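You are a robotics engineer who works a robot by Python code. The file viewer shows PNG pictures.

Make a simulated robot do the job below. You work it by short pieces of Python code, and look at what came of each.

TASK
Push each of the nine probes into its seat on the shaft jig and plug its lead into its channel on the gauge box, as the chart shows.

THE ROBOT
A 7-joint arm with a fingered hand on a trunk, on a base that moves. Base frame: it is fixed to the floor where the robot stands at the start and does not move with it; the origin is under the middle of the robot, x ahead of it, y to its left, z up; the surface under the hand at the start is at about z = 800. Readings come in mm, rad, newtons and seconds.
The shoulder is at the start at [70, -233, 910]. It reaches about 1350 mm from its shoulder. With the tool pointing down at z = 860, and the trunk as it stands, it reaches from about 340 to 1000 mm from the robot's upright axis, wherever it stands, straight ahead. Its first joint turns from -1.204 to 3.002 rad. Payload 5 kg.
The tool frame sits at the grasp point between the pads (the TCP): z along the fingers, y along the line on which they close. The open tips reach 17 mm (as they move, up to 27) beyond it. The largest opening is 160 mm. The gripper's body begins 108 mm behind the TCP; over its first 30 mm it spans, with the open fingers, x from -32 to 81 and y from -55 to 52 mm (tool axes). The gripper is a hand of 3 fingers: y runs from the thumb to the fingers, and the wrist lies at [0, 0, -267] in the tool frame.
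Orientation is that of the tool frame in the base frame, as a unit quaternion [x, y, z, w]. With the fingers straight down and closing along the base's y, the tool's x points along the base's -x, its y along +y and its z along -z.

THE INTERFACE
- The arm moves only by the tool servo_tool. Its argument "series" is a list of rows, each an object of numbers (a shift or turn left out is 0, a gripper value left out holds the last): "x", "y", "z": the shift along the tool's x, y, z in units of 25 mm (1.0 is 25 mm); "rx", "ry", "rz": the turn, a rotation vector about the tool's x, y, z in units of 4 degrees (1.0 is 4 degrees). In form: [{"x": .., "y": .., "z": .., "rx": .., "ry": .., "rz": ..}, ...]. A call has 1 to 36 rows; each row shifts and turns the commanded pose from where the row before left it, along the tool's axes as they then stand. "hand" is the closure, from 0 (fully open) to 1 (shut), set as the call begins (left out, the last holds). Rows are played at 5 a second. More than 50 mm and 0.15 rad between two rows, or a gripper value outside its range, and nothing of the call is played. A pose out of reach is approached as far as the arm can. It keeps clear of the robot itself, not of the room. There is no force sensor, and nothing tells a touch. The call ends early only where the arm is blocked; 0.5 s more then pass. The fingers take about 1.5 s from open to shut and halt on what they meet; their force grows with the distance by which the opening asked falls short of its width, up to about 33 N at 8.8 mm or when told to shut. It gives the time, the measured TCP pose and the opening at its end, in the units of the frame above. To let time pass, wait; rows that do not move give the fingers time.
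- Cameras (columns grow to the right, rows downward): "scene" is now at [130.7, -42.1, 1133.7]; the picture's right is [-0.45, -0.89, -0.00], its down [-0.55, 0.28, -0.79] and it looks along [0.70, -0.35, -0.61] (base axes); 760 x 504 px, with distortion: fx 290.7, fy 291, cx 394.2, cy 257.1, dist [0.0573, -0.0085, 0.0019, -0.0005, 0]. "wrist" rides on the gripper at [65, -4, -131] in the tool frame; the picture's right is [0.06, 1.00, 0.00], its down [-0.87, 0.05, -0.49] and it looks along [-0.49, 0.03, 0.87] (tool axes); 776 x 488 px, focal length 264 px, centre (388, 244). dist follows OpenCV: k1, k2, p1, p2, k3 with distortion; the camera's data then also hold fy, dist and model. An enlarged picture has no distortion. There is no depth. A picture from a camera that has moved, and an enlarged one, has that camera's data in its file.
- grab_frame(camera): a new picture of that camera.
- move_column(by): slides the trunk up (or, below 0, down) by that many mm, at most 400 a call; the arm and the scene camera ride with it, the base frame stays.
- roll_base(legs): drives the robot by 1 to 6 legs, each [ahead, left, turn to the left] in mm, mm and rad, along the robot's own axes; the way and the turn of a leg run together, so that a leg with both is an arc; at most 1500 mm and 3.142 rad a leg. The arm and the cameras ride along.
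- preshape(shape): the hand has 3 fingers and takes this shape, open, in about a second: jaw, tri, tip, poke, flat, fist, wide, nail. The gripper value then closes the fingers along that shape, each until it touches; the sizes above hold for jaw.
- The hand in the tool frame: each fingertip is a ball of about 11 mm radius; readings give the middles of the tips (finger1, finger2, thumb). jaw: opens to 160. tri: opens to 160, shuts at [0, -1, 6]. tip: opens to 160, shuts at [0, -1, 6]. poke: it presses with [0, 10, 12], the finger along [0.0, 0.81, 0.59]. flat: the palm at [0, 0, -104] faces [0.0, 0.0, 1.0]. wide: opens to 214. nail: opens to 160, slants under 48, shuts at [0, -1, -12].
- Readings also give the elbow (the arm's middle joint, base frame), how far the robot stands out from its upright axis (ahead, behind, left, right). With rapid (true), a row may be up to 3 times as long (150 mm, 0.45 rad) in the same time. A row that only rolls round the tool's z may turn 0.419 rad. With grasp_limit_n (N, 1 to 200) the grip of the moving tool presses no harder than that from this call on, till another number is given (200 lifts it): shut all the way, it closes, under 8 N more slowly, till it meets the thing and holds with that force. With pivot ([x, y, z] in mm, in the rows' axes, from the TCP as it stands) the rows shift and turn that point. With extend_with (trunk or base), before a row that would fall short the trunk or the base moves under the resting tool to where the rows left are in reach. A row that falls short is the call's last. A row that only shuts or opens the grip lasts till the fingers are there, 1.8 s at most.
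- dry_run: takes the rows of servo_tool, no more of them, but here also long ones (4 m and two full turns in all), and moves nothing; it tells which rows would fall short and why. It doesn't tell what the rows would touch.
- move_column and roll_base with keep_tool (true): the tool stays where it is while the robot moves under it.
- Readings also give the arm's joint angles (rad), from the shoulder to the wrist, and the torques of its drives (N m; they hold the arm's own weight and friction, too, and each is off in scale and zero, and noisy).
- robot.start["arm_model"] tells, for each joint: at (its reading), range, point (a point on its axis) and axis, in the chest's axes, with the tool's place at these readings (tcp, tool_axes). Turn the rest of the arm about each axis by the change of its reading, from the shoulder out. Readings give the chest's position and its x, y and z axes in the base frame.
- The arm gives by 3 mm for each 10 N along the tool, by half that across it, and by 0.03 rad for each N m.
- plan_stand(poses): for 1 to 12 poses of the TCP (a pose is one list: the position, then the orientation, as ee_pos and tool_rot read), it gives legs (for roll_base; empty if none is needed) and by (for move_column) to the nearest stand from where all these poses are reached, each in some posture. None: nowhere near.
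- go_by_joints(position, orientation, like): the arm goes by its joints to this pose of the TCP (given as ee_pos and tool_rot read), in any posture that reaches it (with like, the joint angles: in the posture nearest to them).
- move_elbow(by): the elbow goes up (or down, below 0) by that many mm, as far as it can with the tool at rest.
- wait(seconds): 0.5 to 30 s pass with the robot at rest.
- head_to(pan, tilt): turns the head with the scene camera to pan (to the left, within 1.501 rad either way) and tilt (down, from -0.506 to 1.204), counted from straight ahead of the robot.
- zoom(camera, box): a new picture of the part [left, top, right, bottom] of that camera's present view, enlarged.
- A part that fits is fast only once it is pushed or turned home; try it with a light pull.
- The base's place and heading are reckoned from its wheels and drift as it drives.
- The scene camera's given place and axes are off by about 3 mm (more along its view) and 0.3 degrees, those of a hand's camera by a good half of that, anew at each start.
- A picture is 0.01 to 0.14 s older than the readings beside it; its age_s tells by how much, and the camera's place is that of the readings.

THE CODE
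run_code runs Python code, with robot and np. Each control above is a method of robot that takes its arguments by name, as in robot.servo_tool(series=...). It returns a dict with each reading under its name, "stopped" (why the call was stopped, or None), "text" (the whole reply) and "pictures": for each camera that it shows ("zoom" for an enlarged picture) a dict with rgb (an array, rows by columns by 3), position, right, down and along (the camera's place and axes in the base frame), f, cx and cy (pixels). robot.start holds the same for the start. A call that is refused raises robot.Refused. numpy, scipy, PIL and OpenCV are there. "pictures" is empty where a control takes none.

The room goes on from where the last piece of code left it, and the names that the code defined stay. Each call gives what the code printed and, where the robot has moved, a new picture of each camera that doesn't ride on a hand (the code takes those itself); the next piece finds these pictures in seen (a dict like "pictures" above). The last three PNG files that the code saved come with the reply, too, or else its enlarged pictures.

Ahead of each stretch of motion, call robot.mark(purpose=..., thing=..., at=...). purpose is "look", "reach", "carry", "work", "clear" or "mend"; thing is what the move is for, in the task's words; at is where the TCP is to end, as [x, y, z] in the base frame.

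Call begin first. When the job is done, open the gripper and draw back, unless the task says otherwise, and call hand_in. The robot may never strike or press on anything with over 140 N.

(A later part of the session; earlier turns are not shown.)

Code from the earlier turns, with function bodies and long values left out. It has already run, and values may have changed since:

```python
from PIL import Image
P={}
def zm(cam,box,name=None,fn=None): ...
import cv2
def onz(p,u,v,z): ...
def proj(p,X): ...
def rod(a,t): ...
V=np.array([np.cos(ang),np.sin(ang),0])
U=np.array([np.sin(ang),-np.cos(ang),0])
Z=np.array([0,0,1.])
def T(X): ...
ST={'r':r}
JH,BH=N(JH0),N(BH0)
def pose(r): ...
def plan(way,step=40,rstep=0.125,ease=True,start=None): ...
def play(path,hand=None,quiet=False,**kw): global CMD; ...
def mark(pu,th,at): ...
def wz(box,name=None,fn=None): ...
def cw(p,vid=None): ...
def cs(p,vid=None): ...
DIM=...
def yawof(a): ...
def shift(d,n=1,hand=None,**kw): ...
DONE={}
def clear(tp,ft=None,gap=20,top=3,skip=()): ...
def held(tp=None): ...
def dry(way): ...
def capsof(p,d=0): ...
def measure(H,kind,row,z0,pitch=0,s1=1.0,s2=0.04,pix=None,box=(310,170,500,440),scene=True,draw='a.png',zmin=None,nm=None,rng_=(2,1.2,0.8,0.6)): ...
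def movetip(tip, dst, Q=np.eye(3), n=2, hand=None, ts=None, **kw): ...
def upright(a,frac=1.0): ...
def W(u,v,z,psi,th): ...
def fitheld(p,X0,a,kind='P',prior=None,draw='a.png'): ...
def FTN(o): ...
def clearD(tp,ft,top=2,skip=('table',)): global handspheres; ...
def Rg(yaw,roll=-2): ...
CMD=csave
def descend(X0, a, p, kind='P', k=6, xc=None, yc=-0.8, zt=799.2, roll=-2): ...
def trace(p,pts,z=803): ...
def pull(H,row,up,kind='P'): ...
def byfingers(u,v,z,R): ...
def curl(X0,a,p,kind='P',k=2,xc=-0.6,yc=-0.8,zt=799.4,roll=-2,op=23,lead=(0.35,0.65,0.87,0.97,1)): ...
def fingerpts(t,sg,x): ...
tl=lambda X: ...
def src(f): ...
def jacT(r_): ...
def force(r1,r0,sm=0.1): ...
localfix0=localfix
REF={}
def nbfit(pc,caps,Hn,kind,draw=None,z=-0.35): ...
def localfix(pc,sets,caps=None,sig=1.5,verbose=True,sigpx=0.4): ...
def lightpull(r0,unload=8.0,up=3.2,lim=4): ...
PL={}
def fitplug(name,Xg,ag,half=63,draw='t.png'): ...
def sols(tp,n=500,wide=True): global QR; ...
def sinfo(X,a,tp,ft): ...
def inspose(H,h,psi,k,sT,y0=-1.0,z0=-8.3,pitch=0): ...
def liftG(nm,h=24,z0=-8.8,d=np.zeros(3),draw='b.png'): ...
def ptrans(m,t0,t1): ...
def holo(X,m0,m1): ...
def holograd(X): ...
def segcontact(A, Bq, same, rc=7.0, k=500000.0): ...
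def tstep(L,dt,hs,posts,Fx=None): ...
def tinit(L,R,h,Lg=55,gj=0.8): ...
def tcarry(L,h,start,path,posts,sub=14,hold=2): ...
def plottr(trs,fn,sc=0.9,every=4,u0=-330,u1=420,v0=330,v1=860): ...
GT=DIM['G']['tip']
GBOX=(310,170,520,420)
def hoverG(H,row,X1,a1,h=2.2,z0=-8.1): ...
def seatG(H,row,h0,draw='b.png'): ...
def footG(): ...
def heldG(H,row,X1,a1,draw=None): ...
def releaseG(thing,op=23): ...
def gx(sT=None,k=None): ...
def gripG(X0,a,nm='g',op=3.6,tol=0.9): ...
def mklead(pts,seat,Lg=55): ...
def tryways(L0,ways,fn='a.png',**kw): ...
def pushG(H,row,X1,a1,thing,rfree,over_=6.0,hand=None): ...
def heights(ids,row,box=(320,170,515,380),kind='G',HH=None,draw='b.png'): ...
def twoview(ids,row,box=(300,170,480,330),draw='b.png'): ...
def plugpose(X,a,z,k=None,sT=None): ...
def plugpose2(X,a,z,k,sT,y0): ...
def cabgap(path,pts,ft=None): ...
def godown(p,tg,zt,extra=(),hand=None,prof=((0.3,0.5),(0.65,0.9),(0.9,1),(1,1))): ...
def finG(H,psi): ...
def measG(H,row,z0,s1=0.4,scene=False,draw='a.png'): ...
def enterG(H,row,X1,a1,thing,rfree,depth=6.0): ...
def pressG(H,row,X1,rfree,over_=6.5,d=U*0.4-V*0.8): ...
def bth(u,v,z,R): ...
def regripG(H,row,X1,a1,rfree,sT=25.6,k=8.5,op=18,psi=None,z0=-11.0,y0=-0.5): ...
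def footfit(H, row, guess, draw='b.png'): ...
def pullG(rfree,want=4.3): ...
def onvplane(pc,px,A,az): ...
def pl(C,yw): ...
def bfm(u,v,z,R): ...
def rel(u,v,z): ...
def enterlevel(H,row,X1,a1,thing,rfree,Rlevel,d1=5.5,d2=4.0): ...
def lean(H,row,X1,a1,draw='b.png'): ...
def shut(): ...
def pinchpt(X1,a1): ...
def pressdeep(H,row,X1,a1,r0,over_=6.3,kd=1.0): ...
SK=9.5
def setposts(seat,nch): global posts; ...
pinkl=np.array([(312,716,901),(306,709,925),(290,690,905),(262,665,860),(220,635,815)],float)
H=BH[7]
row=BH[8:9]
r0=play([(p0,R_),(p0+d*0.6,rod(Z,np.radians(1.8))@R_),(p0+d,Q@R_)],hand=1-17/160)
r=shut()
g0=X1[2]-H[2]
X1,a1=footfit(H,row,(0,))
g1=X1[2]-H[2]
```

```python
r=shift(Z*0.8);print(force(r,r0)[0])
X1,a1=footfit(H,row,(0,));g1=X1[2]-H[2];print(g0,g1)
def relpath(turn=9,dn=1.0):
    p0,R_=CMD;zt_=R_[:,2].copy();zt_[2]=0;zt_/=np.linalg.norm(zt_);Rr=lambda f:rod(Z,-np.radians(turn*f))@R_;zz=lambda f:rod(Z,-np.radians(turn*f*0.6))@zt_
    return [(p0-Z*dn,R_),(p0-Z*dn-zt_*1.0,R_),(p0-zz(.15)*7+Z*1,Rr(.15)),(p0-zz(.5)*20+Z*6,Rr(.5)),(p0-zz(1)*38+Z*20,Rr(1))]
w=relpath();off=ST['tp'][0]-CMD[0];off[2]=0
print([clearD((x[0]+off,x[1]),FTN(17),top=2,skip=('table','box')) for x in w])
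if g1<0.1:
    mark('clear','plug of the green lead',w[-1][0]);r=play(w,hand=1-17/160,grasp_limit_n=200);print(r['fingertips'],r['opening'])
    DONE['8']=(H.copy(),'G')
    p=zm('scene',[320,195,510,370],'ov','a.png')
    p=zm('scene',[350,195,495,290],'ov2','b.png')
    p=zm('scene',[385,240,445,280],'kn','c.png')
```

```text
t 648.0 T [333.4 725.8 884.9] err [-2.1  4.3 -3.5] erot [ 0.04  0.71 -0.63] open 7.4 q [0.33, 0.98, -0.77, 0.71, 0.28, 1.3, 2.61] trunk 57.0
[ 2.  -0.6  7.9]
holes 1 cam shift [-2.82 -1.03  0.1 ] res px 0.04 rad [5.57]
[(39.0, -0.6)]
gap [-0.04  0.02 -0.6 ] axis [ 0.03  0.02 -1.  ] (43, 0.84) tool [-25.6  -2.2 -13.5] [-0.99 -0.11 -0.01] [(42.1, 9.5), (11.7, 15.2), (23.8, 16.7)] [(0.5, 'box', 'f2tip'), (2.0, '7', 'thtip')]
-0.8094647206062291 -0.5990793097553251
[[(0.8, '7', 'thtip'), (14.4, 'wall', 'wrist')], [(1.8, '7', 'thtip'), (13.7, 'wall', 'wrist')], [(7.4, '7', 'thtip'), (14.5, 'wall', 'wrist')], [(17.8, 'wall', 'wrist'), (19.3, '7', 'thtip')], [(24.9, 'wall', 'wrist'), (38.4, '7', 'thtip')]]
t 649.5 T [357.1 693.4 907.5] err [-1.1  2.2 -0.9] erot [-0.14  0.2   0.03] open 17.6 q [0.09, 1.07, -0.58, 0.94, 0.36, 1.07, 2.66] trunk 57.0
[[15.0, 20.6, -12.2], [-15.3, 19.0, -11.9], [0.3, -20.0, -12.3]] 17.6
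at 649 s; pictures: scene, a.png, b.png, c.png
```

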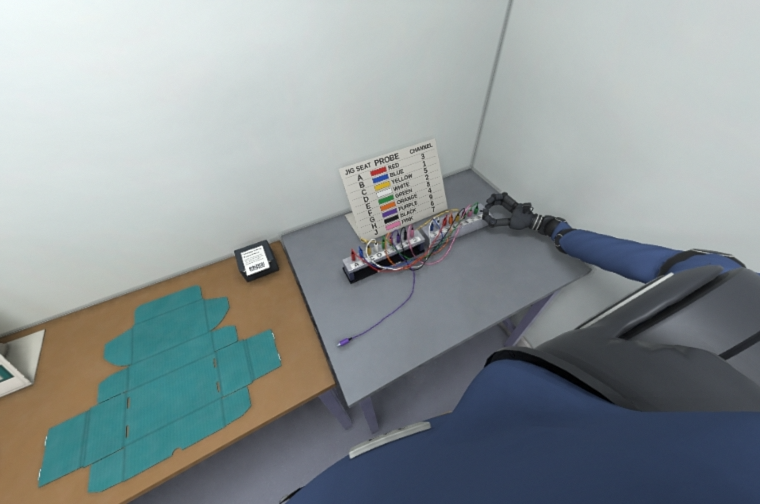

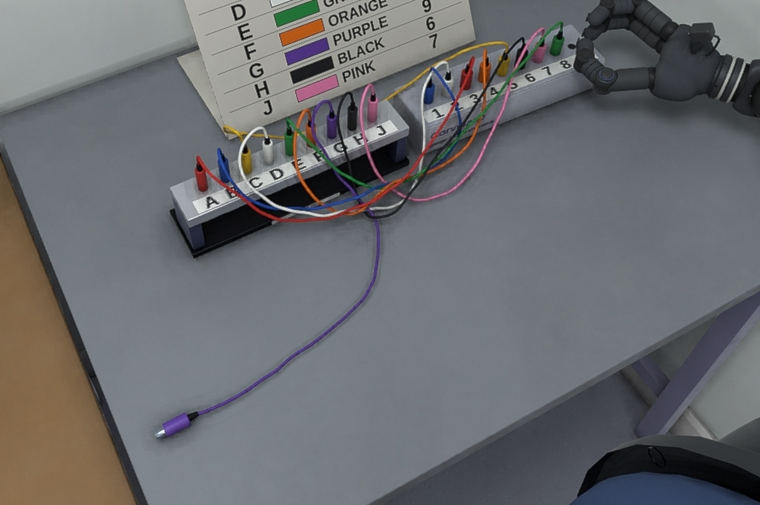

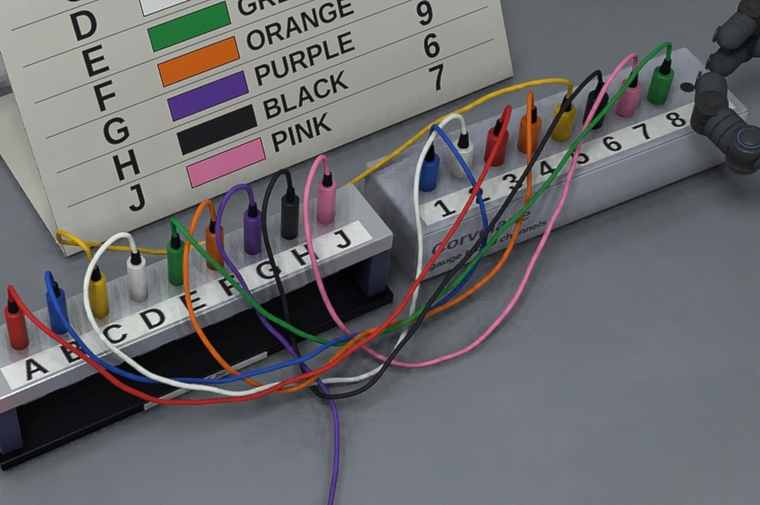

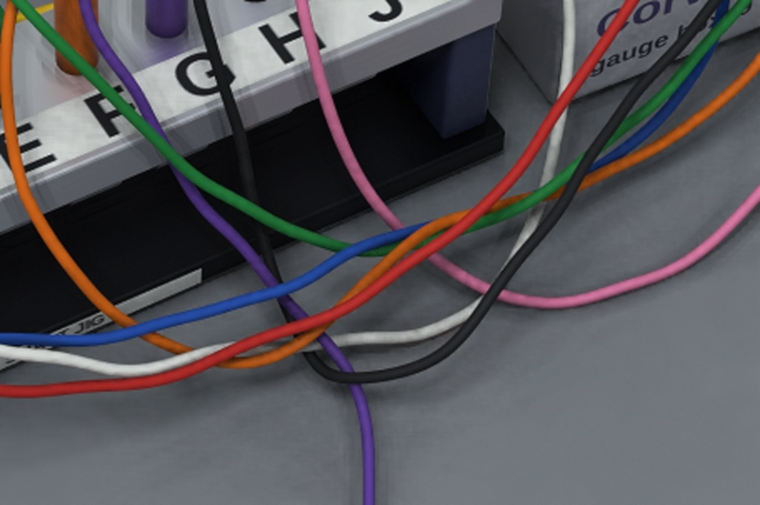

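```python
im=fitplug('purple',*PL['purple']);Image.fromarray(im).save('a.png')
X,a=PL['purple'];hv=plugpose(X,a,829);yw=(yawof(a)+SK)%360;print(T(hv[0]),yw)
greenl=np.array([(342,714,901),(336,712,918),(310,702,912),(260,686,890),(200,668,865)],float)
hv2=(hv[0]+Z*45+U*14-V*3,Rg(yw-7))
way=[W(327,632,950,-47,70),W(200,540,975,10,37),W(-15,490,965,88,10),W(-220,480,920,152,0),hv2,hv]
path=plan(way,rstep=0.147)
print(len(path));print(dry(path[:36])[:100])
print([clear(x,FTN(23),top=1)[0] for x in path[:10]],cabgap(path[:10],greenl),cabgap(path[:10],pinkl))
```

```text
purple centre [-343.3  491.1  808.3] yaw -179.4 (95, 0.72) {'ring0': -0.05, 'ring1': -0.06, 'ring2': 0.33, 'sec0': -0.28, 'sec1': -0.18, 'sec2': 0.0}
[-333.06  491.41  829.  ] 190.14287484164052
35
every row is in reach
fingertips at the last pose, as now bent (base frame): [[559.0, 135.0, 843.0],
[(20.5, 'wall', 'wrist'), (20.7, 'wall', 'wrist'), (23.4, 'wall', 'wrist'), (26.2, 'wall', 'wrist'), (27.6, 'wall', 'wrist'), (34.4, 'wall', 'wrist'), (46.6, 'wall', 'wrist'), (64.3, 'wall', 'wrist'), (87.4, 'wall', 'wrist'), (99.0, 'table', 'f2tip')] [36.1, 44.7, 59.3, 70.6, 76.2, 82.8, 89.1, 97.3, 105.5, 113.2] [46.6, 57.0, 71.8, 77.7, 82.6, 84.2, 87.3, 92.5, 100.3, 110.1]
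at 649 s; pictures: scene, t.png, a.png
```

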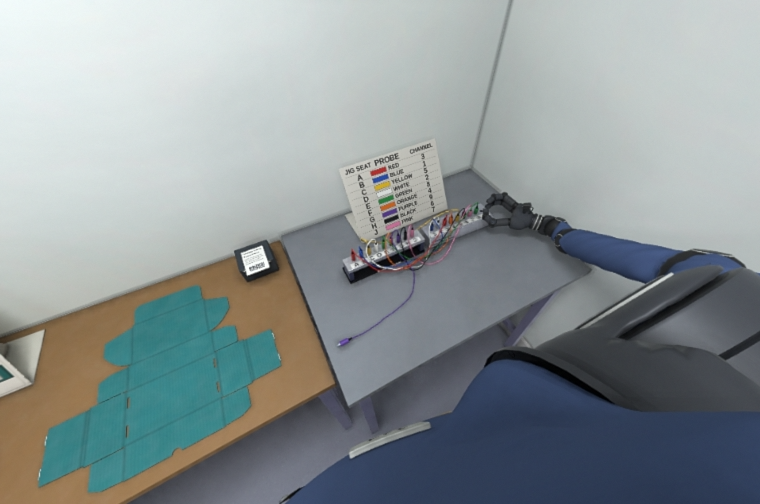

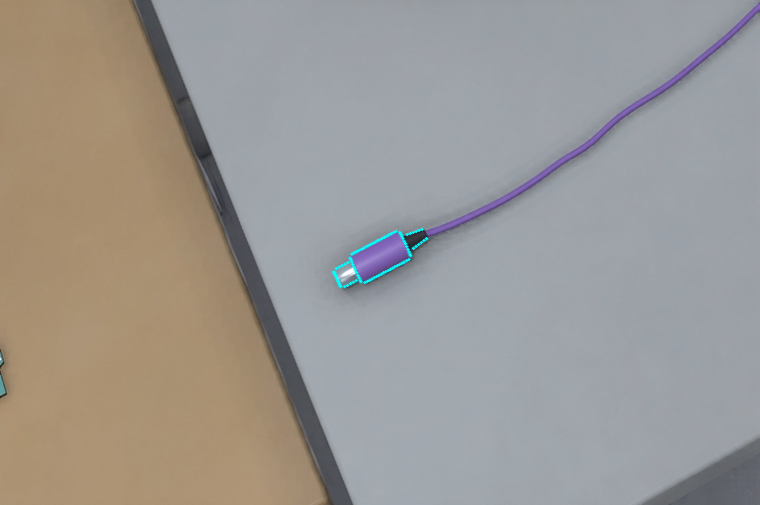

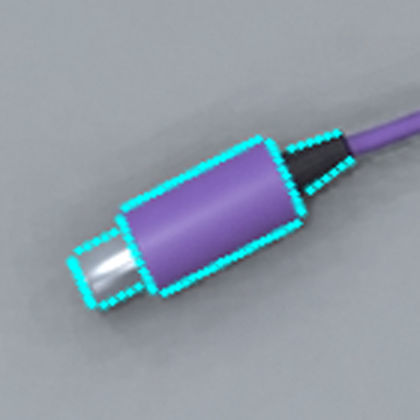

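```python
b_=U*2-V*4.5
way[-2]=(hv2[0]+b_,hv2[1]);way[-1]=(hv[0]+b_,hv[1]);path=plan(way,rstep=0.147);assert len(path)<=36
mark('reach','plug of the purple lead',hv[0]-Z*30)
r=play(path,hand=1-23/160)
p=wz((290,150,520,350)); X,a=fitheld(p,X,a,'G'); print(T(X-a*14.4),yawof(a),r['fingertips'])
```

```text
t 657.6 T [-336.7  492.   829.4] err [-5.6  5.1  0.4] erot [ 0.18  0.46 -0.23] open 21.3 q [1.35, 0.5, -2.02, 2.03, -1.14, -0.39, -0.27] trunk 57.0
centre in tool [-7.76 -1.77 20.59] [-0.99 -0.16  0.  ] tcp [-335.9  491.8  828.8] (89, 0.89) {'ring0': -0.03, 'ring1': 0.28, 'ring2': -0.03, 'sec0': -0.11, 'sec1': 0.01, 'sec2': -0.24}
[-343.83  491.56  808.23] -179.14539918034322 [[14.7, 22.5, -12.4], [-14.5, 22.6, -11.9], [-0.4, -23.2, -12.7]]
at 658 s; pictures: scene, a.png
```

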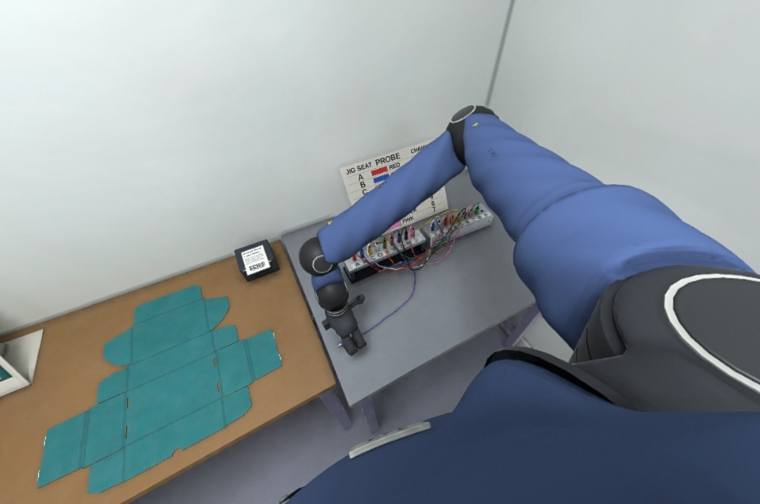

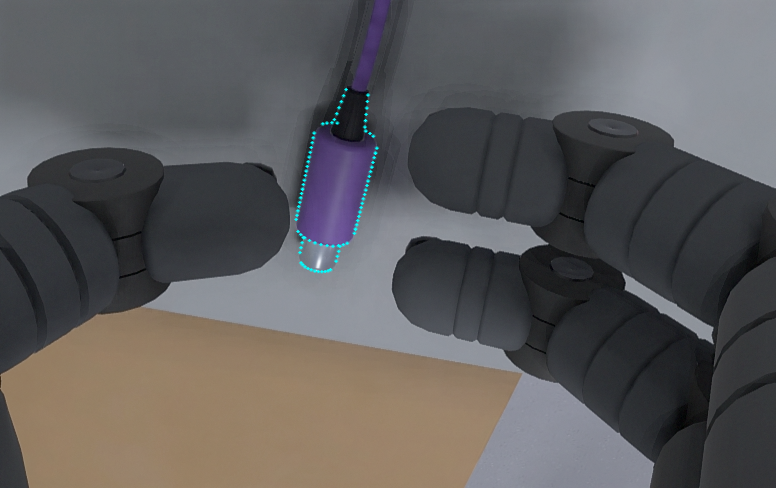

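```python
r=descend(X,a,p,'G',k=SK,xc=gx()[0],yc=gx()[1],zt=799.1)
p=wz((310,150,500,340)); X,a=fitheld(p,X,a,'G'); print(gx(),r['fingertips'])
c=ST['h'][0]-ST['h'][1]*DIM['G']['L']/2
if abs(c[0]-gx()[0])<2.5 and abs(c[1]-gx()[1])<2.5:
    X,a=gripG(X,a,'k',op=3.2)
    mark('carry','plug of the purple lead',BH[8]+Z*45)
    X,a=liftG('k',z0=-8.5)
```

```text
descend [  2.9   0.1 -30. ] [-0.1 -0.4  0.4]
t 658.6 T [-331.9  490.9  799.9] err [-3.8  3.9  0.9] erot [ 0.48  0.47 -0.18] open 21.3 q [1.31, 0.5, -2.04, 1.99, -1.12, -0.42, -0.32] trunk 57.0
centre in tool [-11.42  -1.31  -8.41] [-0.99 -0.16 -0.  ] tcp [-331.3  490.5  799.8] (89, 0.88) {'ring0': -0.04, 'ring1': 0.77, 'ring2': -0.11, 'sec0': -0.18, 'sec1': 0.0, 'sec2': -0.04}
(np.float64(-10.750513056755823), np.float64(-1.5990189038813865)) [[14.7, 22.5, -12.4], [-14.5, 22.6, -11.9], [-0.4, -23.2, -12.7]]
centre in tool [-11.43  -1.31  -8.41] [-0.99 -0.16 -0.  ] tcp [-331.3  490.5  799.8] (89, 0.88) {'ring0': -0.03, 'ring1': 0.8, 'ring2': -0.11, 'sec0': -0.19, 'sec1': 0.01, 'sec2': -0.04}
t 659.7 T [-331.6  492.6  799.4] err [-3.4  5.6  1.7] erot [ 0.48  0.47 -0.18] open 7.8 q [1.31, 0.5, -2.04, 1.98, -1.12, -0.42, -0.32] trunk 57.0
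[0. 0. 0.] -1.3 [[14.2, 13.5, -12.5], [-15.3, 14.7, -12.3], [-0.1, -15.3, -14.0]] [-0.1 -0.1 -1.2]
centre in tool [-12.89  -1.09  -8.72] [-0.98 -0.18 -0.  ] tcp [-331.   492.8  799.6] (54, 0.87) {'ring0': -0.03, 'ring1': 0.08, 'ring2': -0.05, 'sec0': -0.08, 'sec1': 0.08}
s,r of tips [(43.6, 10.3), (14.8, 16.4), (24.5, 17.1)]
t 660.8 T [-331.2  491.4  823.4] err [-3.1  4.4  1.7] erot [ 0.37  0.28 -0.1 ] open 6.8 q [1.34, 0.5, -2.02, 2.02, -1.15, -0.4, -0.28] trunk 57.0
[[14.2, 13.5, -12.5], [-15.9, 14.1, -11.4], [-0.1, -16.3, -12.9]]
centre in tool [-12.73  -1.    -8.26] [-0.98 -0.17  0.02] (53, 0.89) {'ring0': -0.03, 'ring1': 0.47, 'ring2': -0.02, 'sec0': -0.16, 'sec1': 0.01} px [332.1 274. ]
[(43.5, 10.4), (13.9, 15.7), (24.3, 17.8)]
at 661 s; pictures: scene, a.png, b.png
```

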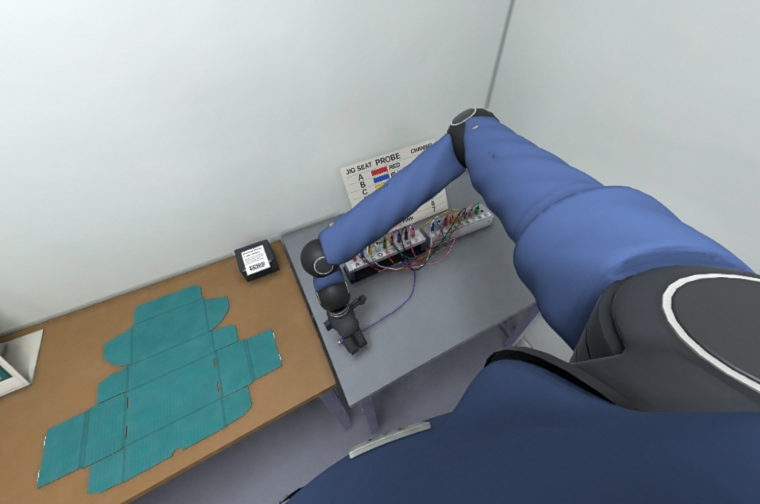

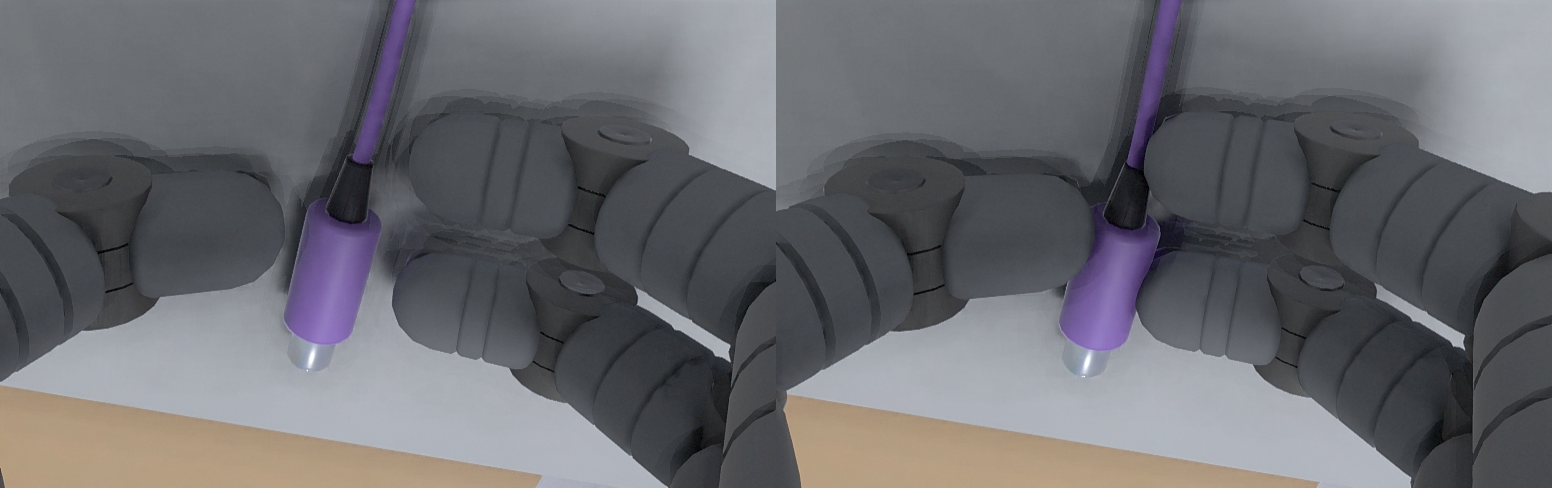

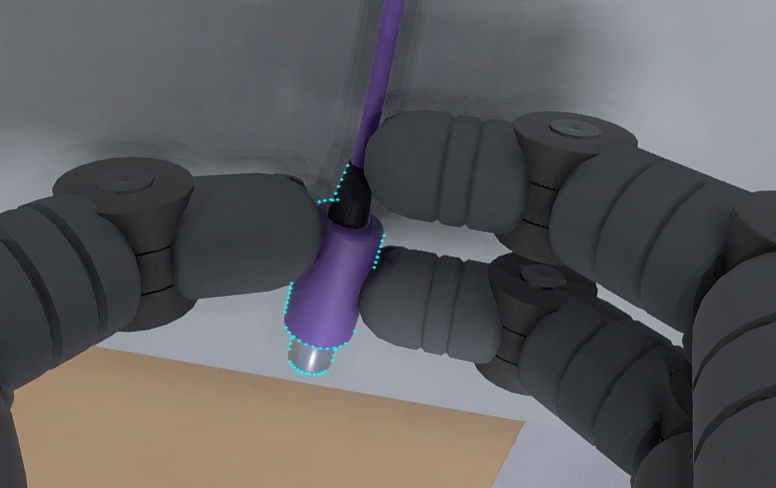

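```python
s=cs(P['ov'],'s2')
pix=[(322,101,955),(313,118,930),(322,155,880),(352,192,830),(375,218,805),(377,265,803),(362,302,803),(310,345,803),(255,385,808)]
pts=[T(JH[6])+Z*47]+[T(onz(s,*q)) for q in pix]
pt,Rt=pose(ST['r']);Xh,ah=held((pt,Rt));pts.append(T(Xh-ah*41));print(np.round(pts))
setposts(6,8);L0=mklead(pts,6)
H=BH[8];row=BH[8:9];Hu=T(H)[0]
fin=[W(Hu-95,630,972,-28,55),W(Hu-24,696,955,-54,81)]+finG(H,-57)
ways={'arc':[W(-290,470,885,172,0),W(-180,425,960,135,0),W(-20,420,995,90,8),W(150,495,1000,30,28)]+fin,
      'in':[W(-280,485,895,172,0),W(-160,470,970,135,0),W(0,475,1000,90,8),W(155,535,1000,30,28)]+fin}
tryways(L0,ways,u0=-350,u1=520)
for k,w_ in ways.items():
    pa=plan(w_,rstep=0.147);print(k,len(pa),[clear(x,FTN(6),top=1)[0] for x in pa[-9:]])
print(dry(ways['arc'])[:200])
```

```text
[[ -20.  720.  925.]
 [ -37.  715.  955.]
 [ -49.  716.  930.]
 [ -48.  696.  880.]
 [ -24.  659.  830.]
 [  -9.  624.  805.]
 [ -44.  562.  803.]
 [ -87.  526.  803.]
 [-169.  506.  803.]
 [-248.  490.  808.]
 [-317.  491.  832.]]
len 601.0
arc 36 twist -54.0 hand gap [46, 44, 41, 38, 34, 29, 21, 10, 5, 2, 2, 2] ten 9.6 (11.4, 'wall', 'wrist')
in 36 twist -54.0 hand gap [47, 45, 42, 38, 34, 29, 21, 10, 5, 2, 2, 2] ten 9.3 (11.4, 'wall', 'wrist')
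arc 36 [(60.3, 'wall', 'wrist'), (44.9, 'wall', 'wrist'), (32.1, 'wall', 'wrist'), (24.0, 'wall', 'wrist'), (21.1, 'wall', 'wrist'), (20.6, 'wall', 'wrist'), (11.4, 'wall', 'wrist'), (11.7, 'wall', 'wrist'), (11.1, '8', 'thtip')]
in 36 [(60.2, 'wall', 'wrist'), (45.1, 'wall', 'wrist'), (32.3, 'wall', 'wrist'), (24.2, 'wall', 'wrist'), (21.1, 'wall', 'wrist'), (20.6, 'wall', 'wrist'), (11.4, 'wall', 'wrist'), (11.7, 'wall', 'wrist'), (11.1, '8', 'thtip')]
every row is in reach
fingertips at the last pose, as now bent (base frame): [[544.0, -602.0, 923.0], [546.0, -608.0, 894.0], [537.0, -577.0, 903.0]]
at 661 s; pictures: scene, a.png
```

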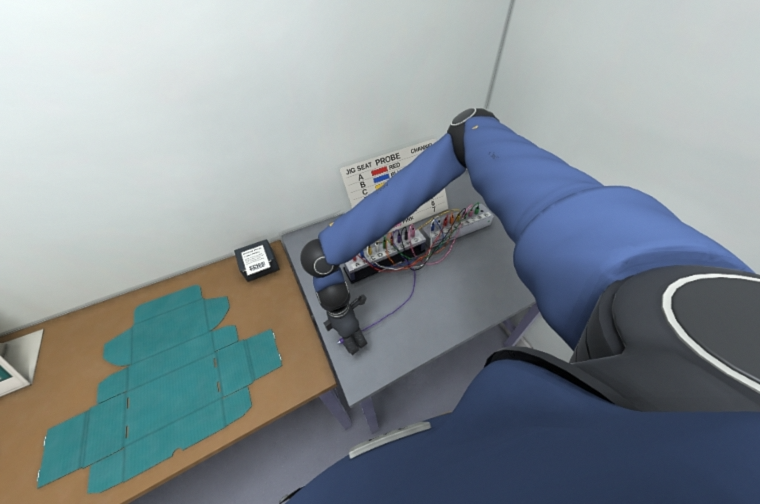

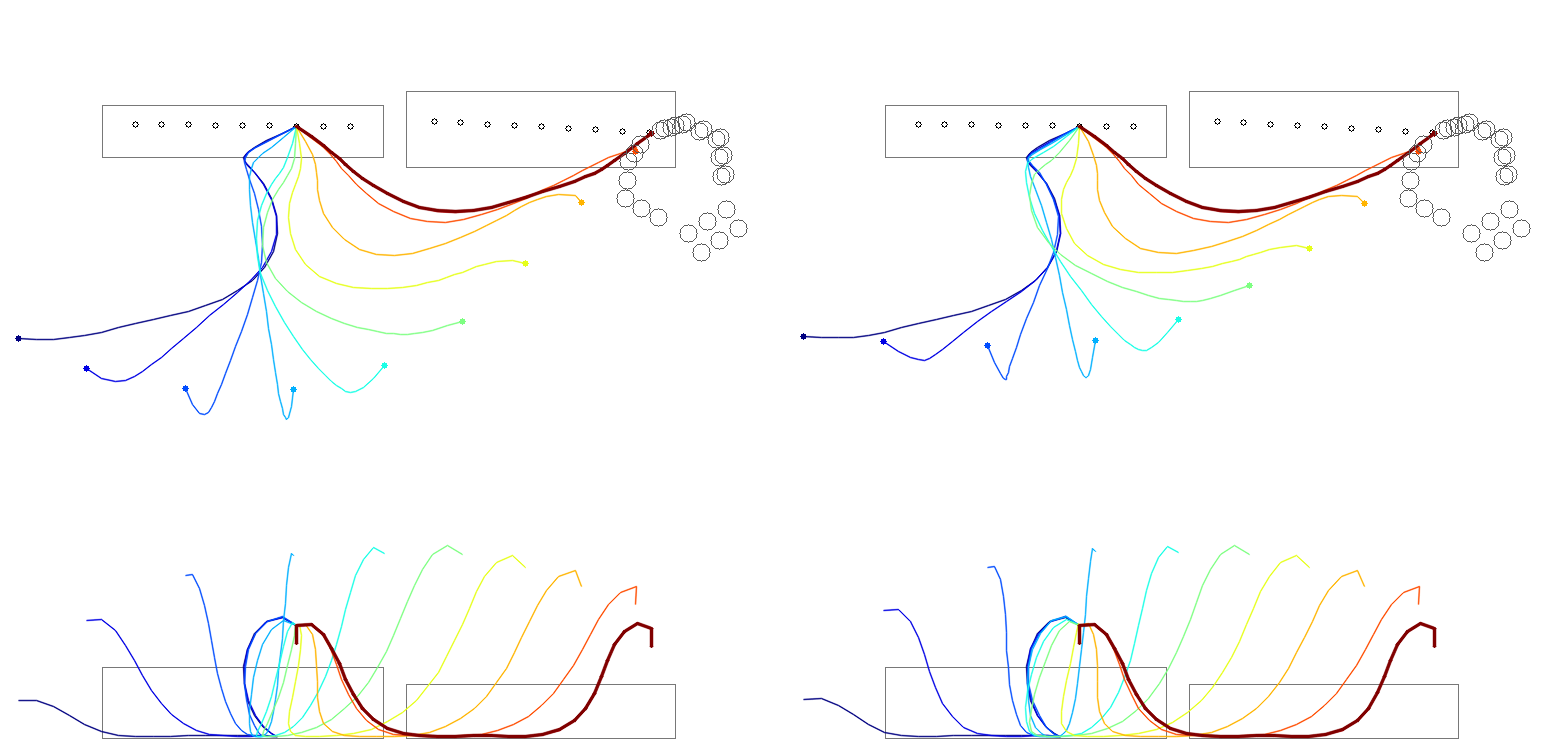

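```python
way=ways['in'];path=plan(way[:-1],rstep=0.146)
print(len(path),dry(path[:36])[:60]);cl=[clear(x,FTN(6),top=1)[0] for x in path[2:]];print(sorted(cl)[:3])
assert len(path)<=36 and min(c[0] for c in cl)>10
mark('carry','plug of the purple lead',way[-1][0])
r=play(path);print(r['fingertips'],clear(pose(r),FTN(6)))
p=zm('scene',[345,185,575,300],'ov','b.png')
X1,a1=measure(H,'G',row,-8.2,pitch=0,s1=0.6,s2=0.08,box=GBOX,scene=False)
Image.fromarray(ST['lastp']['rgb']).save('c.png')
```

```text
36 every row is in reach
fingertips at the last pose, as now be
[(11.7, 'wall', 'wrist'), (14.1, 'wall', 'wrist'), (19.1, 'wall', 'wrist')]
t 669.6 T [365.  720.8 937.4] err [-3.3  2.4 -0.3] erot [ 0.54  0.31 -0.09] open 5.8 q [0.23, 1.11, -0.82, 0.9, 0.61, 1.02, 2.87] trunk 57.0
[[14.2, 13.5, -12.5], [-15.9, 14.1, -11.4], [-0.1, -14.1, -13.8]] [(15.3, 'wall', 'wrist'), (26.4, '8', 'thd'), (39.4, '7', 'thk1')]
holes 1 cam shift [-1.24  0.93  1.17] res px 0.02 rad [5.62]
(51, 0.88) tool [-26.71  -3.56  -8.16] [-0.99 -0.17 -0.01] tip-hole [-2.17  0.29 39.92] axis [ 0.01 -0.01 -1.  ] {'ring0': -0.09, 'ring2': 0.06, 'sec0': -0.23, 'sec1': -0.02}
at 670 s; pictures: scene, b.png, a.png, c.png
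```

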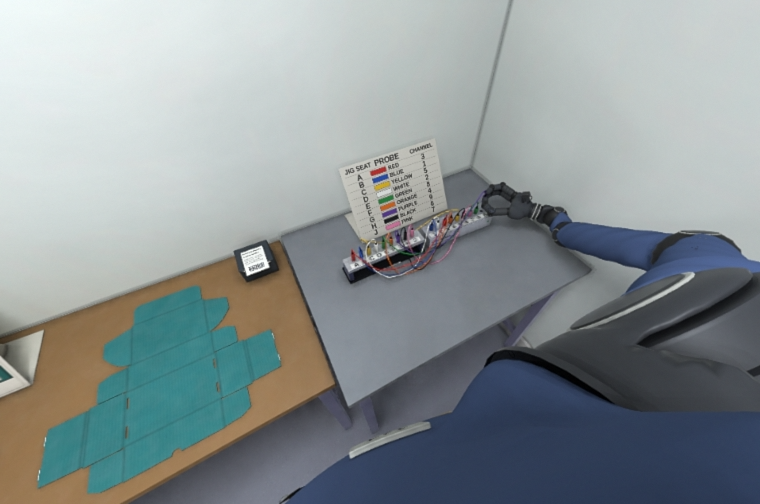

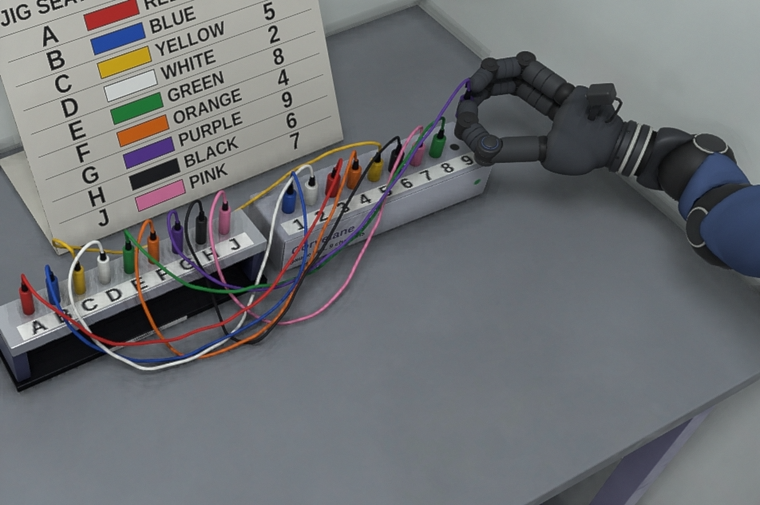

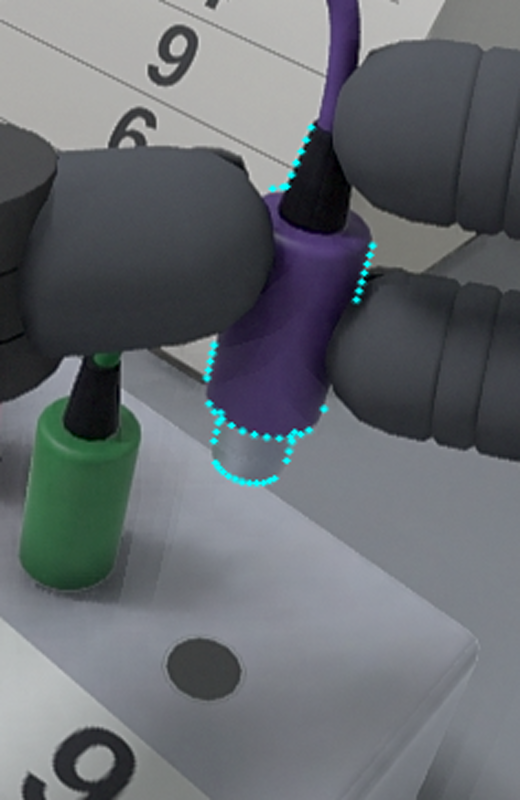

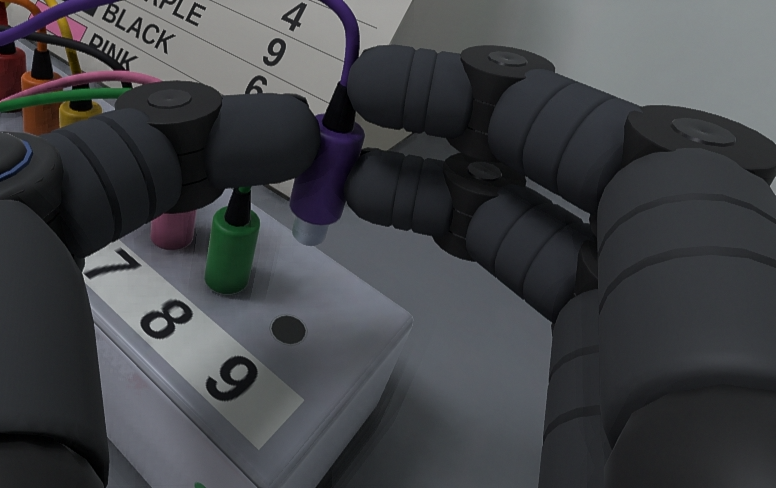

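```python
pw=ST['lastp'];wl,dw=localfix0(cw(pw),[(row,5.65)],capsof(pw),sig=2)
c9=onz(wl,232,380,H[2]);print(T(c9))
def rect(pc,c,half,res=0.1):
    g=np.arange(-half,half+1e-6,res);uu,vv=np.meshgrid(g,-g);Xs=c+uu.reshape(-1,1)*U+vv.reshape(-1,1)*V
    uv=proj(pc,Xs).reshape(len(g),len(g),2).astype(np.float32)
    return cv2.remap(cv2.cvtColor(pc['rgb'],cv2.COLOR_RGB2GRAY).astype(np.float32),uv[...,0],uv[...,1],cv2.INTER_CUBIC,borderMode=cv2.BORDER_REPLICATE)
TP9=rect(wl,c9,9.0)
def labelfix(pc):
    im=rect(pc,c9,14.0);cc=cv2.matchTemplate(im,TP9,cv2.TM_CCOEFF_NORMED);j,i=np.unravel_index(cc.argmax(),cc.shape);s_=(i-50)*0.1*U-(j-50)*0.1*V
    ry=c9-np.array(pc['position']);ry/=np.linalg.norm(ry);d=-s_;d=d-ry*(d@ry);print('label shift',T(d).round(2),'ncc',round(float(cc.max()),3));ST['rect']=im
    if cc.max()<0.8: return pc,np.zeros(3)
    o=dict(pc);o['position']=np.array(pc['position'])+d;return o,d
def localfix(pc,sets,caps=None,sig=1.5,verbose=True,sigpx=0.4):
    if REF.get('on')=='label' and np.linalg.norm(np.array(pc['position'])-c9)<300: return labelfix(pc)
    return localfix0(pc,sets,caps,sig,verbose,sigpx)
labelfix(cw(pw));print(T(dw))
Rlevel=CMD[1].copy();tip=X1+a1*GT
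r=movetip(tip,H+Z*9.0,np.eye(3),ts=[0.3,0.7,0.93,1.0]);rfree=r
X1,a1=measure(H,'G',row,-8.2,pitch=0,s1=0.5,s2=0.06,box=GBOX,scene=False)
labelfix(cw(ST['lastp']))
Image.fromarray(np.hstack([np.pad(TP9,50),ST['rect']]).clip(0,255).astype(np.uint8)).save('b.png')
```

```text
holes 1 cam shift [-1.24  0.93  1.17] res px 0.02 rad [5.62]
[370.49 686.43 860.39]
label shift [-1.29  0.96  1.07] ncc 0.998
[-1.24  0.93  1.17]
t 671.7 T [367.8 721.8 905.4] err [-2.6  3.7 -1.4] erot [ 0.5   0.38 -0.01] open 5.8 q [0.24, 1.04, -0.76, 0.81, 0.52, 1.09, 2.79] trunk 57.0
holes 1 cam shift [-1.76  0.11  0.97] res px 0.02 rad [5.58]
(51, 0.82) tool [-26.61  -3.57  -8.43] [-0.98 -0.17 -0.02] tip-hole [ 0.83 -0.07  8.7 ] axis [ 0.02 -0.02 -1.  ] {'ring0': -0.11, 'ring2': 0.22, 'sec0': -0.22, 'sec1': 0.02}
label shift [-1.58  0.24  1.  ] ncc 0.806
at 672 s; pictures: scene, a.png, b.png
```

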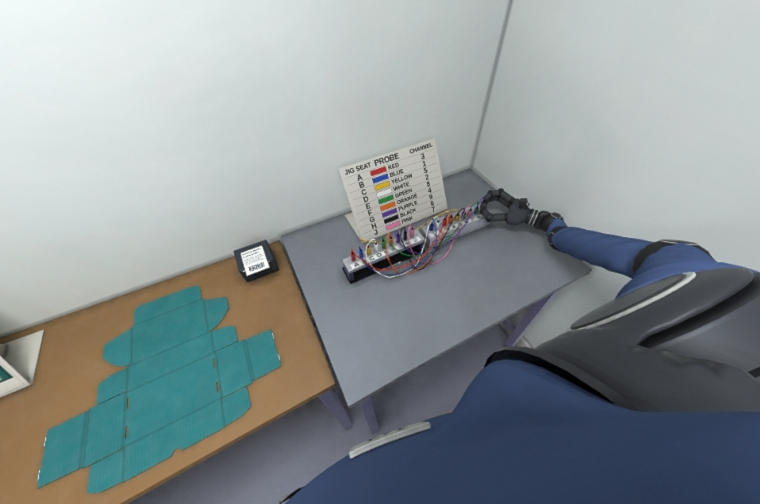

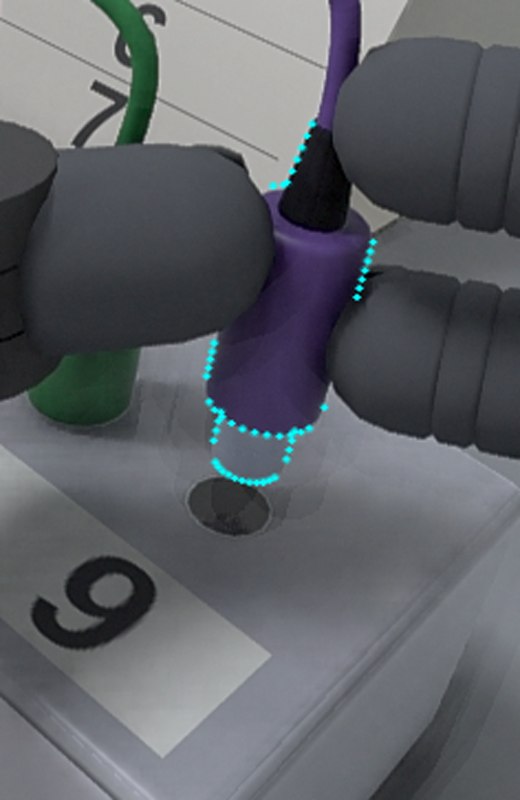

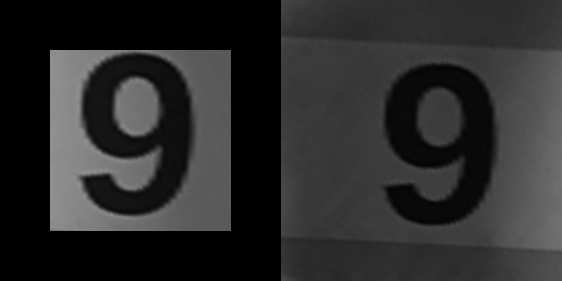

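```python
rect0=rect
def rect(pc,c,half,res=0.1):
    g=np.log(rect0(pc,c,half+5,res).clip(3,None));g=cv2.GaussianBlur(g,(0,0),1.5)-cv2.GaussianBlur(g,(0,0),14);return g[50:-50,50:-50].copy()
pw=ST['lastp'];wl,dw=localfix0(cw(pw),[(row,5.65)],capsof(pw),sig=2);TP9=rect(wl,c9,9.0);labelfix(cw(pw))
REF['on']='label'
tip=X1+a1*GT
r=movetip(tip,H+Z*1.8,upright(a1,0.5),n=2);rfree=r
X1,a1=measure(H,'G',row,-8.3,pitch=-0.02,s1=0.4,s2=0.04,box=GBOX,scene=False)
print(clear(ST['tp'],FTN(6)))
```

```text
holes 1 cam shift [-1.76  0.11  0.97] res px 0.02 rad [5.58]
label shift [-1.71  0.08  0.95] ncc 0.993
t 672.4 T [367.2 720.1 899. ] err [-2.7  2.4 -1.1] erot [0.09 0.43 0.04] open 5.8 q [0.23, 1.02, -0.7, 0.8, 0.44, 1.12, 2.72] trunk 57.0
label shift [-0.9   0.69  1.08] ncc 0.974
(51, 0.82) tool [-26.47  -3.49  -8.56] [-0.98 -0.17 -0.02] tip-hole [ 0.02 -0.22  1.58] axis [ 0.01 -0.02 -1.  ] {'ring0': -0.03, 'ring2': 0.01, 'sec0': -0.29, 'sec1': -0.02}
[(5.4, '8', 'thtip'), (13.9, 'wall', 'wrist'), (15.0, 'box', 'f2tip')]
at 672 s; pictures: scene, a.png
```

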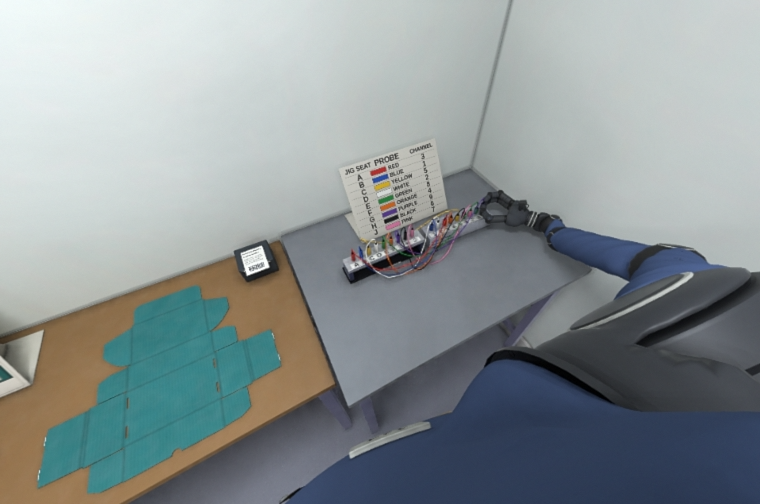

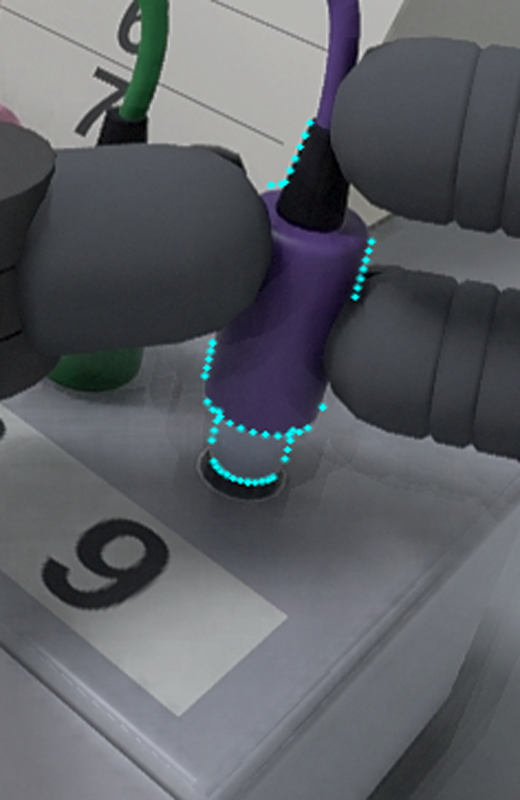

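```python
X1,a1=enterlevel(H,row,X1,a1,'plug of the purple lead',rfree,Rlevel)
pinchpt(X1,a1)
for psi in (-55,-54,-53,-52):
    tg=inspose(H,X1[2]-H[2],psi,8.5,25.6,y0=0.3,z0=-13.6);print(psi,clearD(tg,FTN(16),top=3))
```

```text
t 673.7 T [367.8 720.3 891.1] err [-2.2  2.8  2.2] erot [0.24 0.53 0.06] open 5.7 q [0.22, 1.01, -0.66, 0.79, 0.32, 1.13, 2.62] trunk 57.0
[ 0.5  0.1 -8.7] [[14.8, 11.8, -11.6], [-15.9, 14.1, -11.4], [-0.4, -16.0, -14.2]]
label shift [-2.07 -0.22  1.05] ncc 0.983
[(28.0, 2.4), (25.5, 4.9), (25.5, 4.9), (25.5, 4.9), (22.5, 9.6)]
gap [0.07 0.04 2.38] axis [ 0.01  0.   -1.  ] (38, 0.68) tool [-28.7  -4.1  -8.2] [-0.99 -0.16  0.01] [(45.5, 9.3), (15.5, 16.2), (26.1, 17.2)] [(4.9, '8', 'thtip'), (6.9, 'box', 'f2tip')]
axis at the pinch [-4.  -0.2 -8.5]
-55 [(-1.7, '8', 'thtip'), (4.7, 'box', 'f2tip'), (8.4, 'wall', 'wrist')]
-54 [(-1.3, '8', 'thtip'), (4.7, 'box', 'f2tip'), (4.8, 'wall', 'wrist')]
-53 [(-1.0, '8', 'thtip'), (1.2, 'wall', 'wrist'), (4.7, 'box', 'f2tip')]
-52 [(-2.3, 'wall', 'wrist'), (-0.6, '8', 'thtip'), (4.7, 'box', 'f2tip')]
at 674 s; pictures: scene, a.png
```

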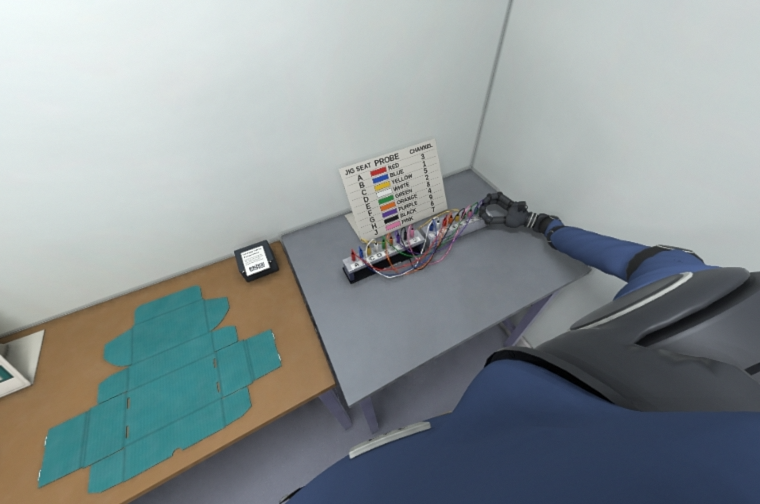

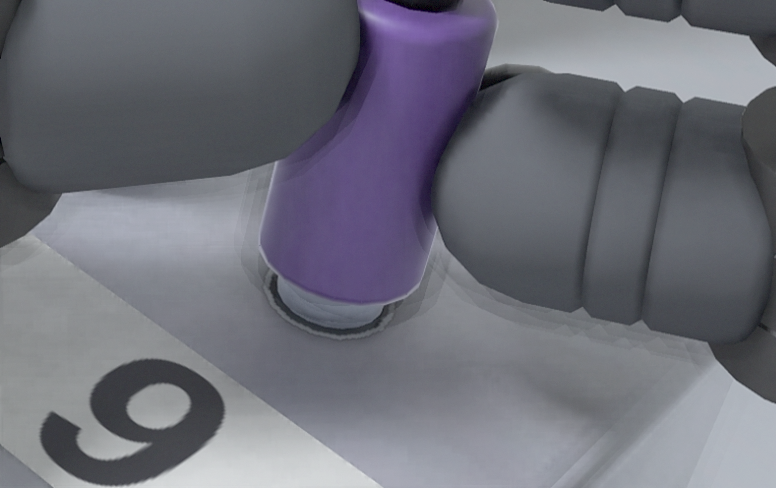

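```python
X1,a1=footfit(H,row,(4.9,));pinchpt(X1,a1)
assert 4.2<X1[2]-H[2]<5.5
X1,a1,r0=regripG(H,row,X1,a1,rfree,sT=26.0,op=16.0,psi=-53.7,y0=0.1,z0=-13.5)
X1,a1=lean(H,row,X1,a1);m=pinchpt(X1,a1);print(r0['fingertips'],clearD(ST['tp'],r0['fingertips'],top=3))
```

```text
label shift [-2.07 -0.22  1.05] ncc 0.982
[(25.5, 4.8)]
gap [-0.    0.08  4.82] axis [ 0.   -0.01 -1.  ] (36, 0.69) tool [-26.3  -3.7  -8.2] [-0.99 -0.17  0.01] [(43.1, 9.0), (13.2, 16.1), (23.5, 17.5)] [(4.9, '8', 'thtip'), (6.9, 'box', 'f2tip')]
axis at the pinch [-4.   0.1 -8.3]
regrip [-2.9  4.   2.8] [0.  1.2 3.3] [(-1.1, '8', 'thtip'), (3.5, 'wall', 'wrist')] [(0.4, '8', 'thtip'), (1.5, 'box', 'f2tip'), (3.5, 'wall', 'wrist')]
t 674.8 T [366.2 726.  890.5] err [-1.   4.5 -1.2] erot [ 0.37  0.24 -0.21] open 16.7 q [0.28, 0.99, -0.69, 0.72, 0.29, 1.23, 2.61] trunk 57.0
label shift [-1.77 -0.63  0.65] ncc 0.989
gap [-0.07  0.22  3.86] axis [ 0.01 -0.03 -1.  ] (71, 0.83) tool [-26.5  -3.5 -12.3] [-0.99 -0.16 -0.03] [(44.6, 15.5), (14.2, 20.5), (23.2, 20.5)] [(0.9, '8', 'thtip'), (4.2, 'wall', 'wrist')]
label shift [-1.77 -0.63  0.65] ncc 0.989
no holes
lean: gap [-0.21  0.43  3.52] axis [ 0.03 -0.05 -1.  ] pinch off [-0.77  1.5 ] (106, 0.75) tool [-26.8  -3.5 -12.1] [-0.98 -0.16 -0.06] [(45.0, 15.4), (14.6, 20.4), (23.4, 20.7)] [(0.9, '8', 'thtip'), (4.2, 'wall', 'wrist')]
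axis at the pinch [ -4.    0.2 -10.7]
[[15.1, 18.9, -11.4], [-15.7, 19.0, -12.0], [-0.3, -19.9, -14.0]] [(0.9, '8', 'thtip'), (4.2, 'wall', 'wrist'), (6.9, 'box', 'f2tip')]
at 675 s; pictures: scene, a.png, b.png
```

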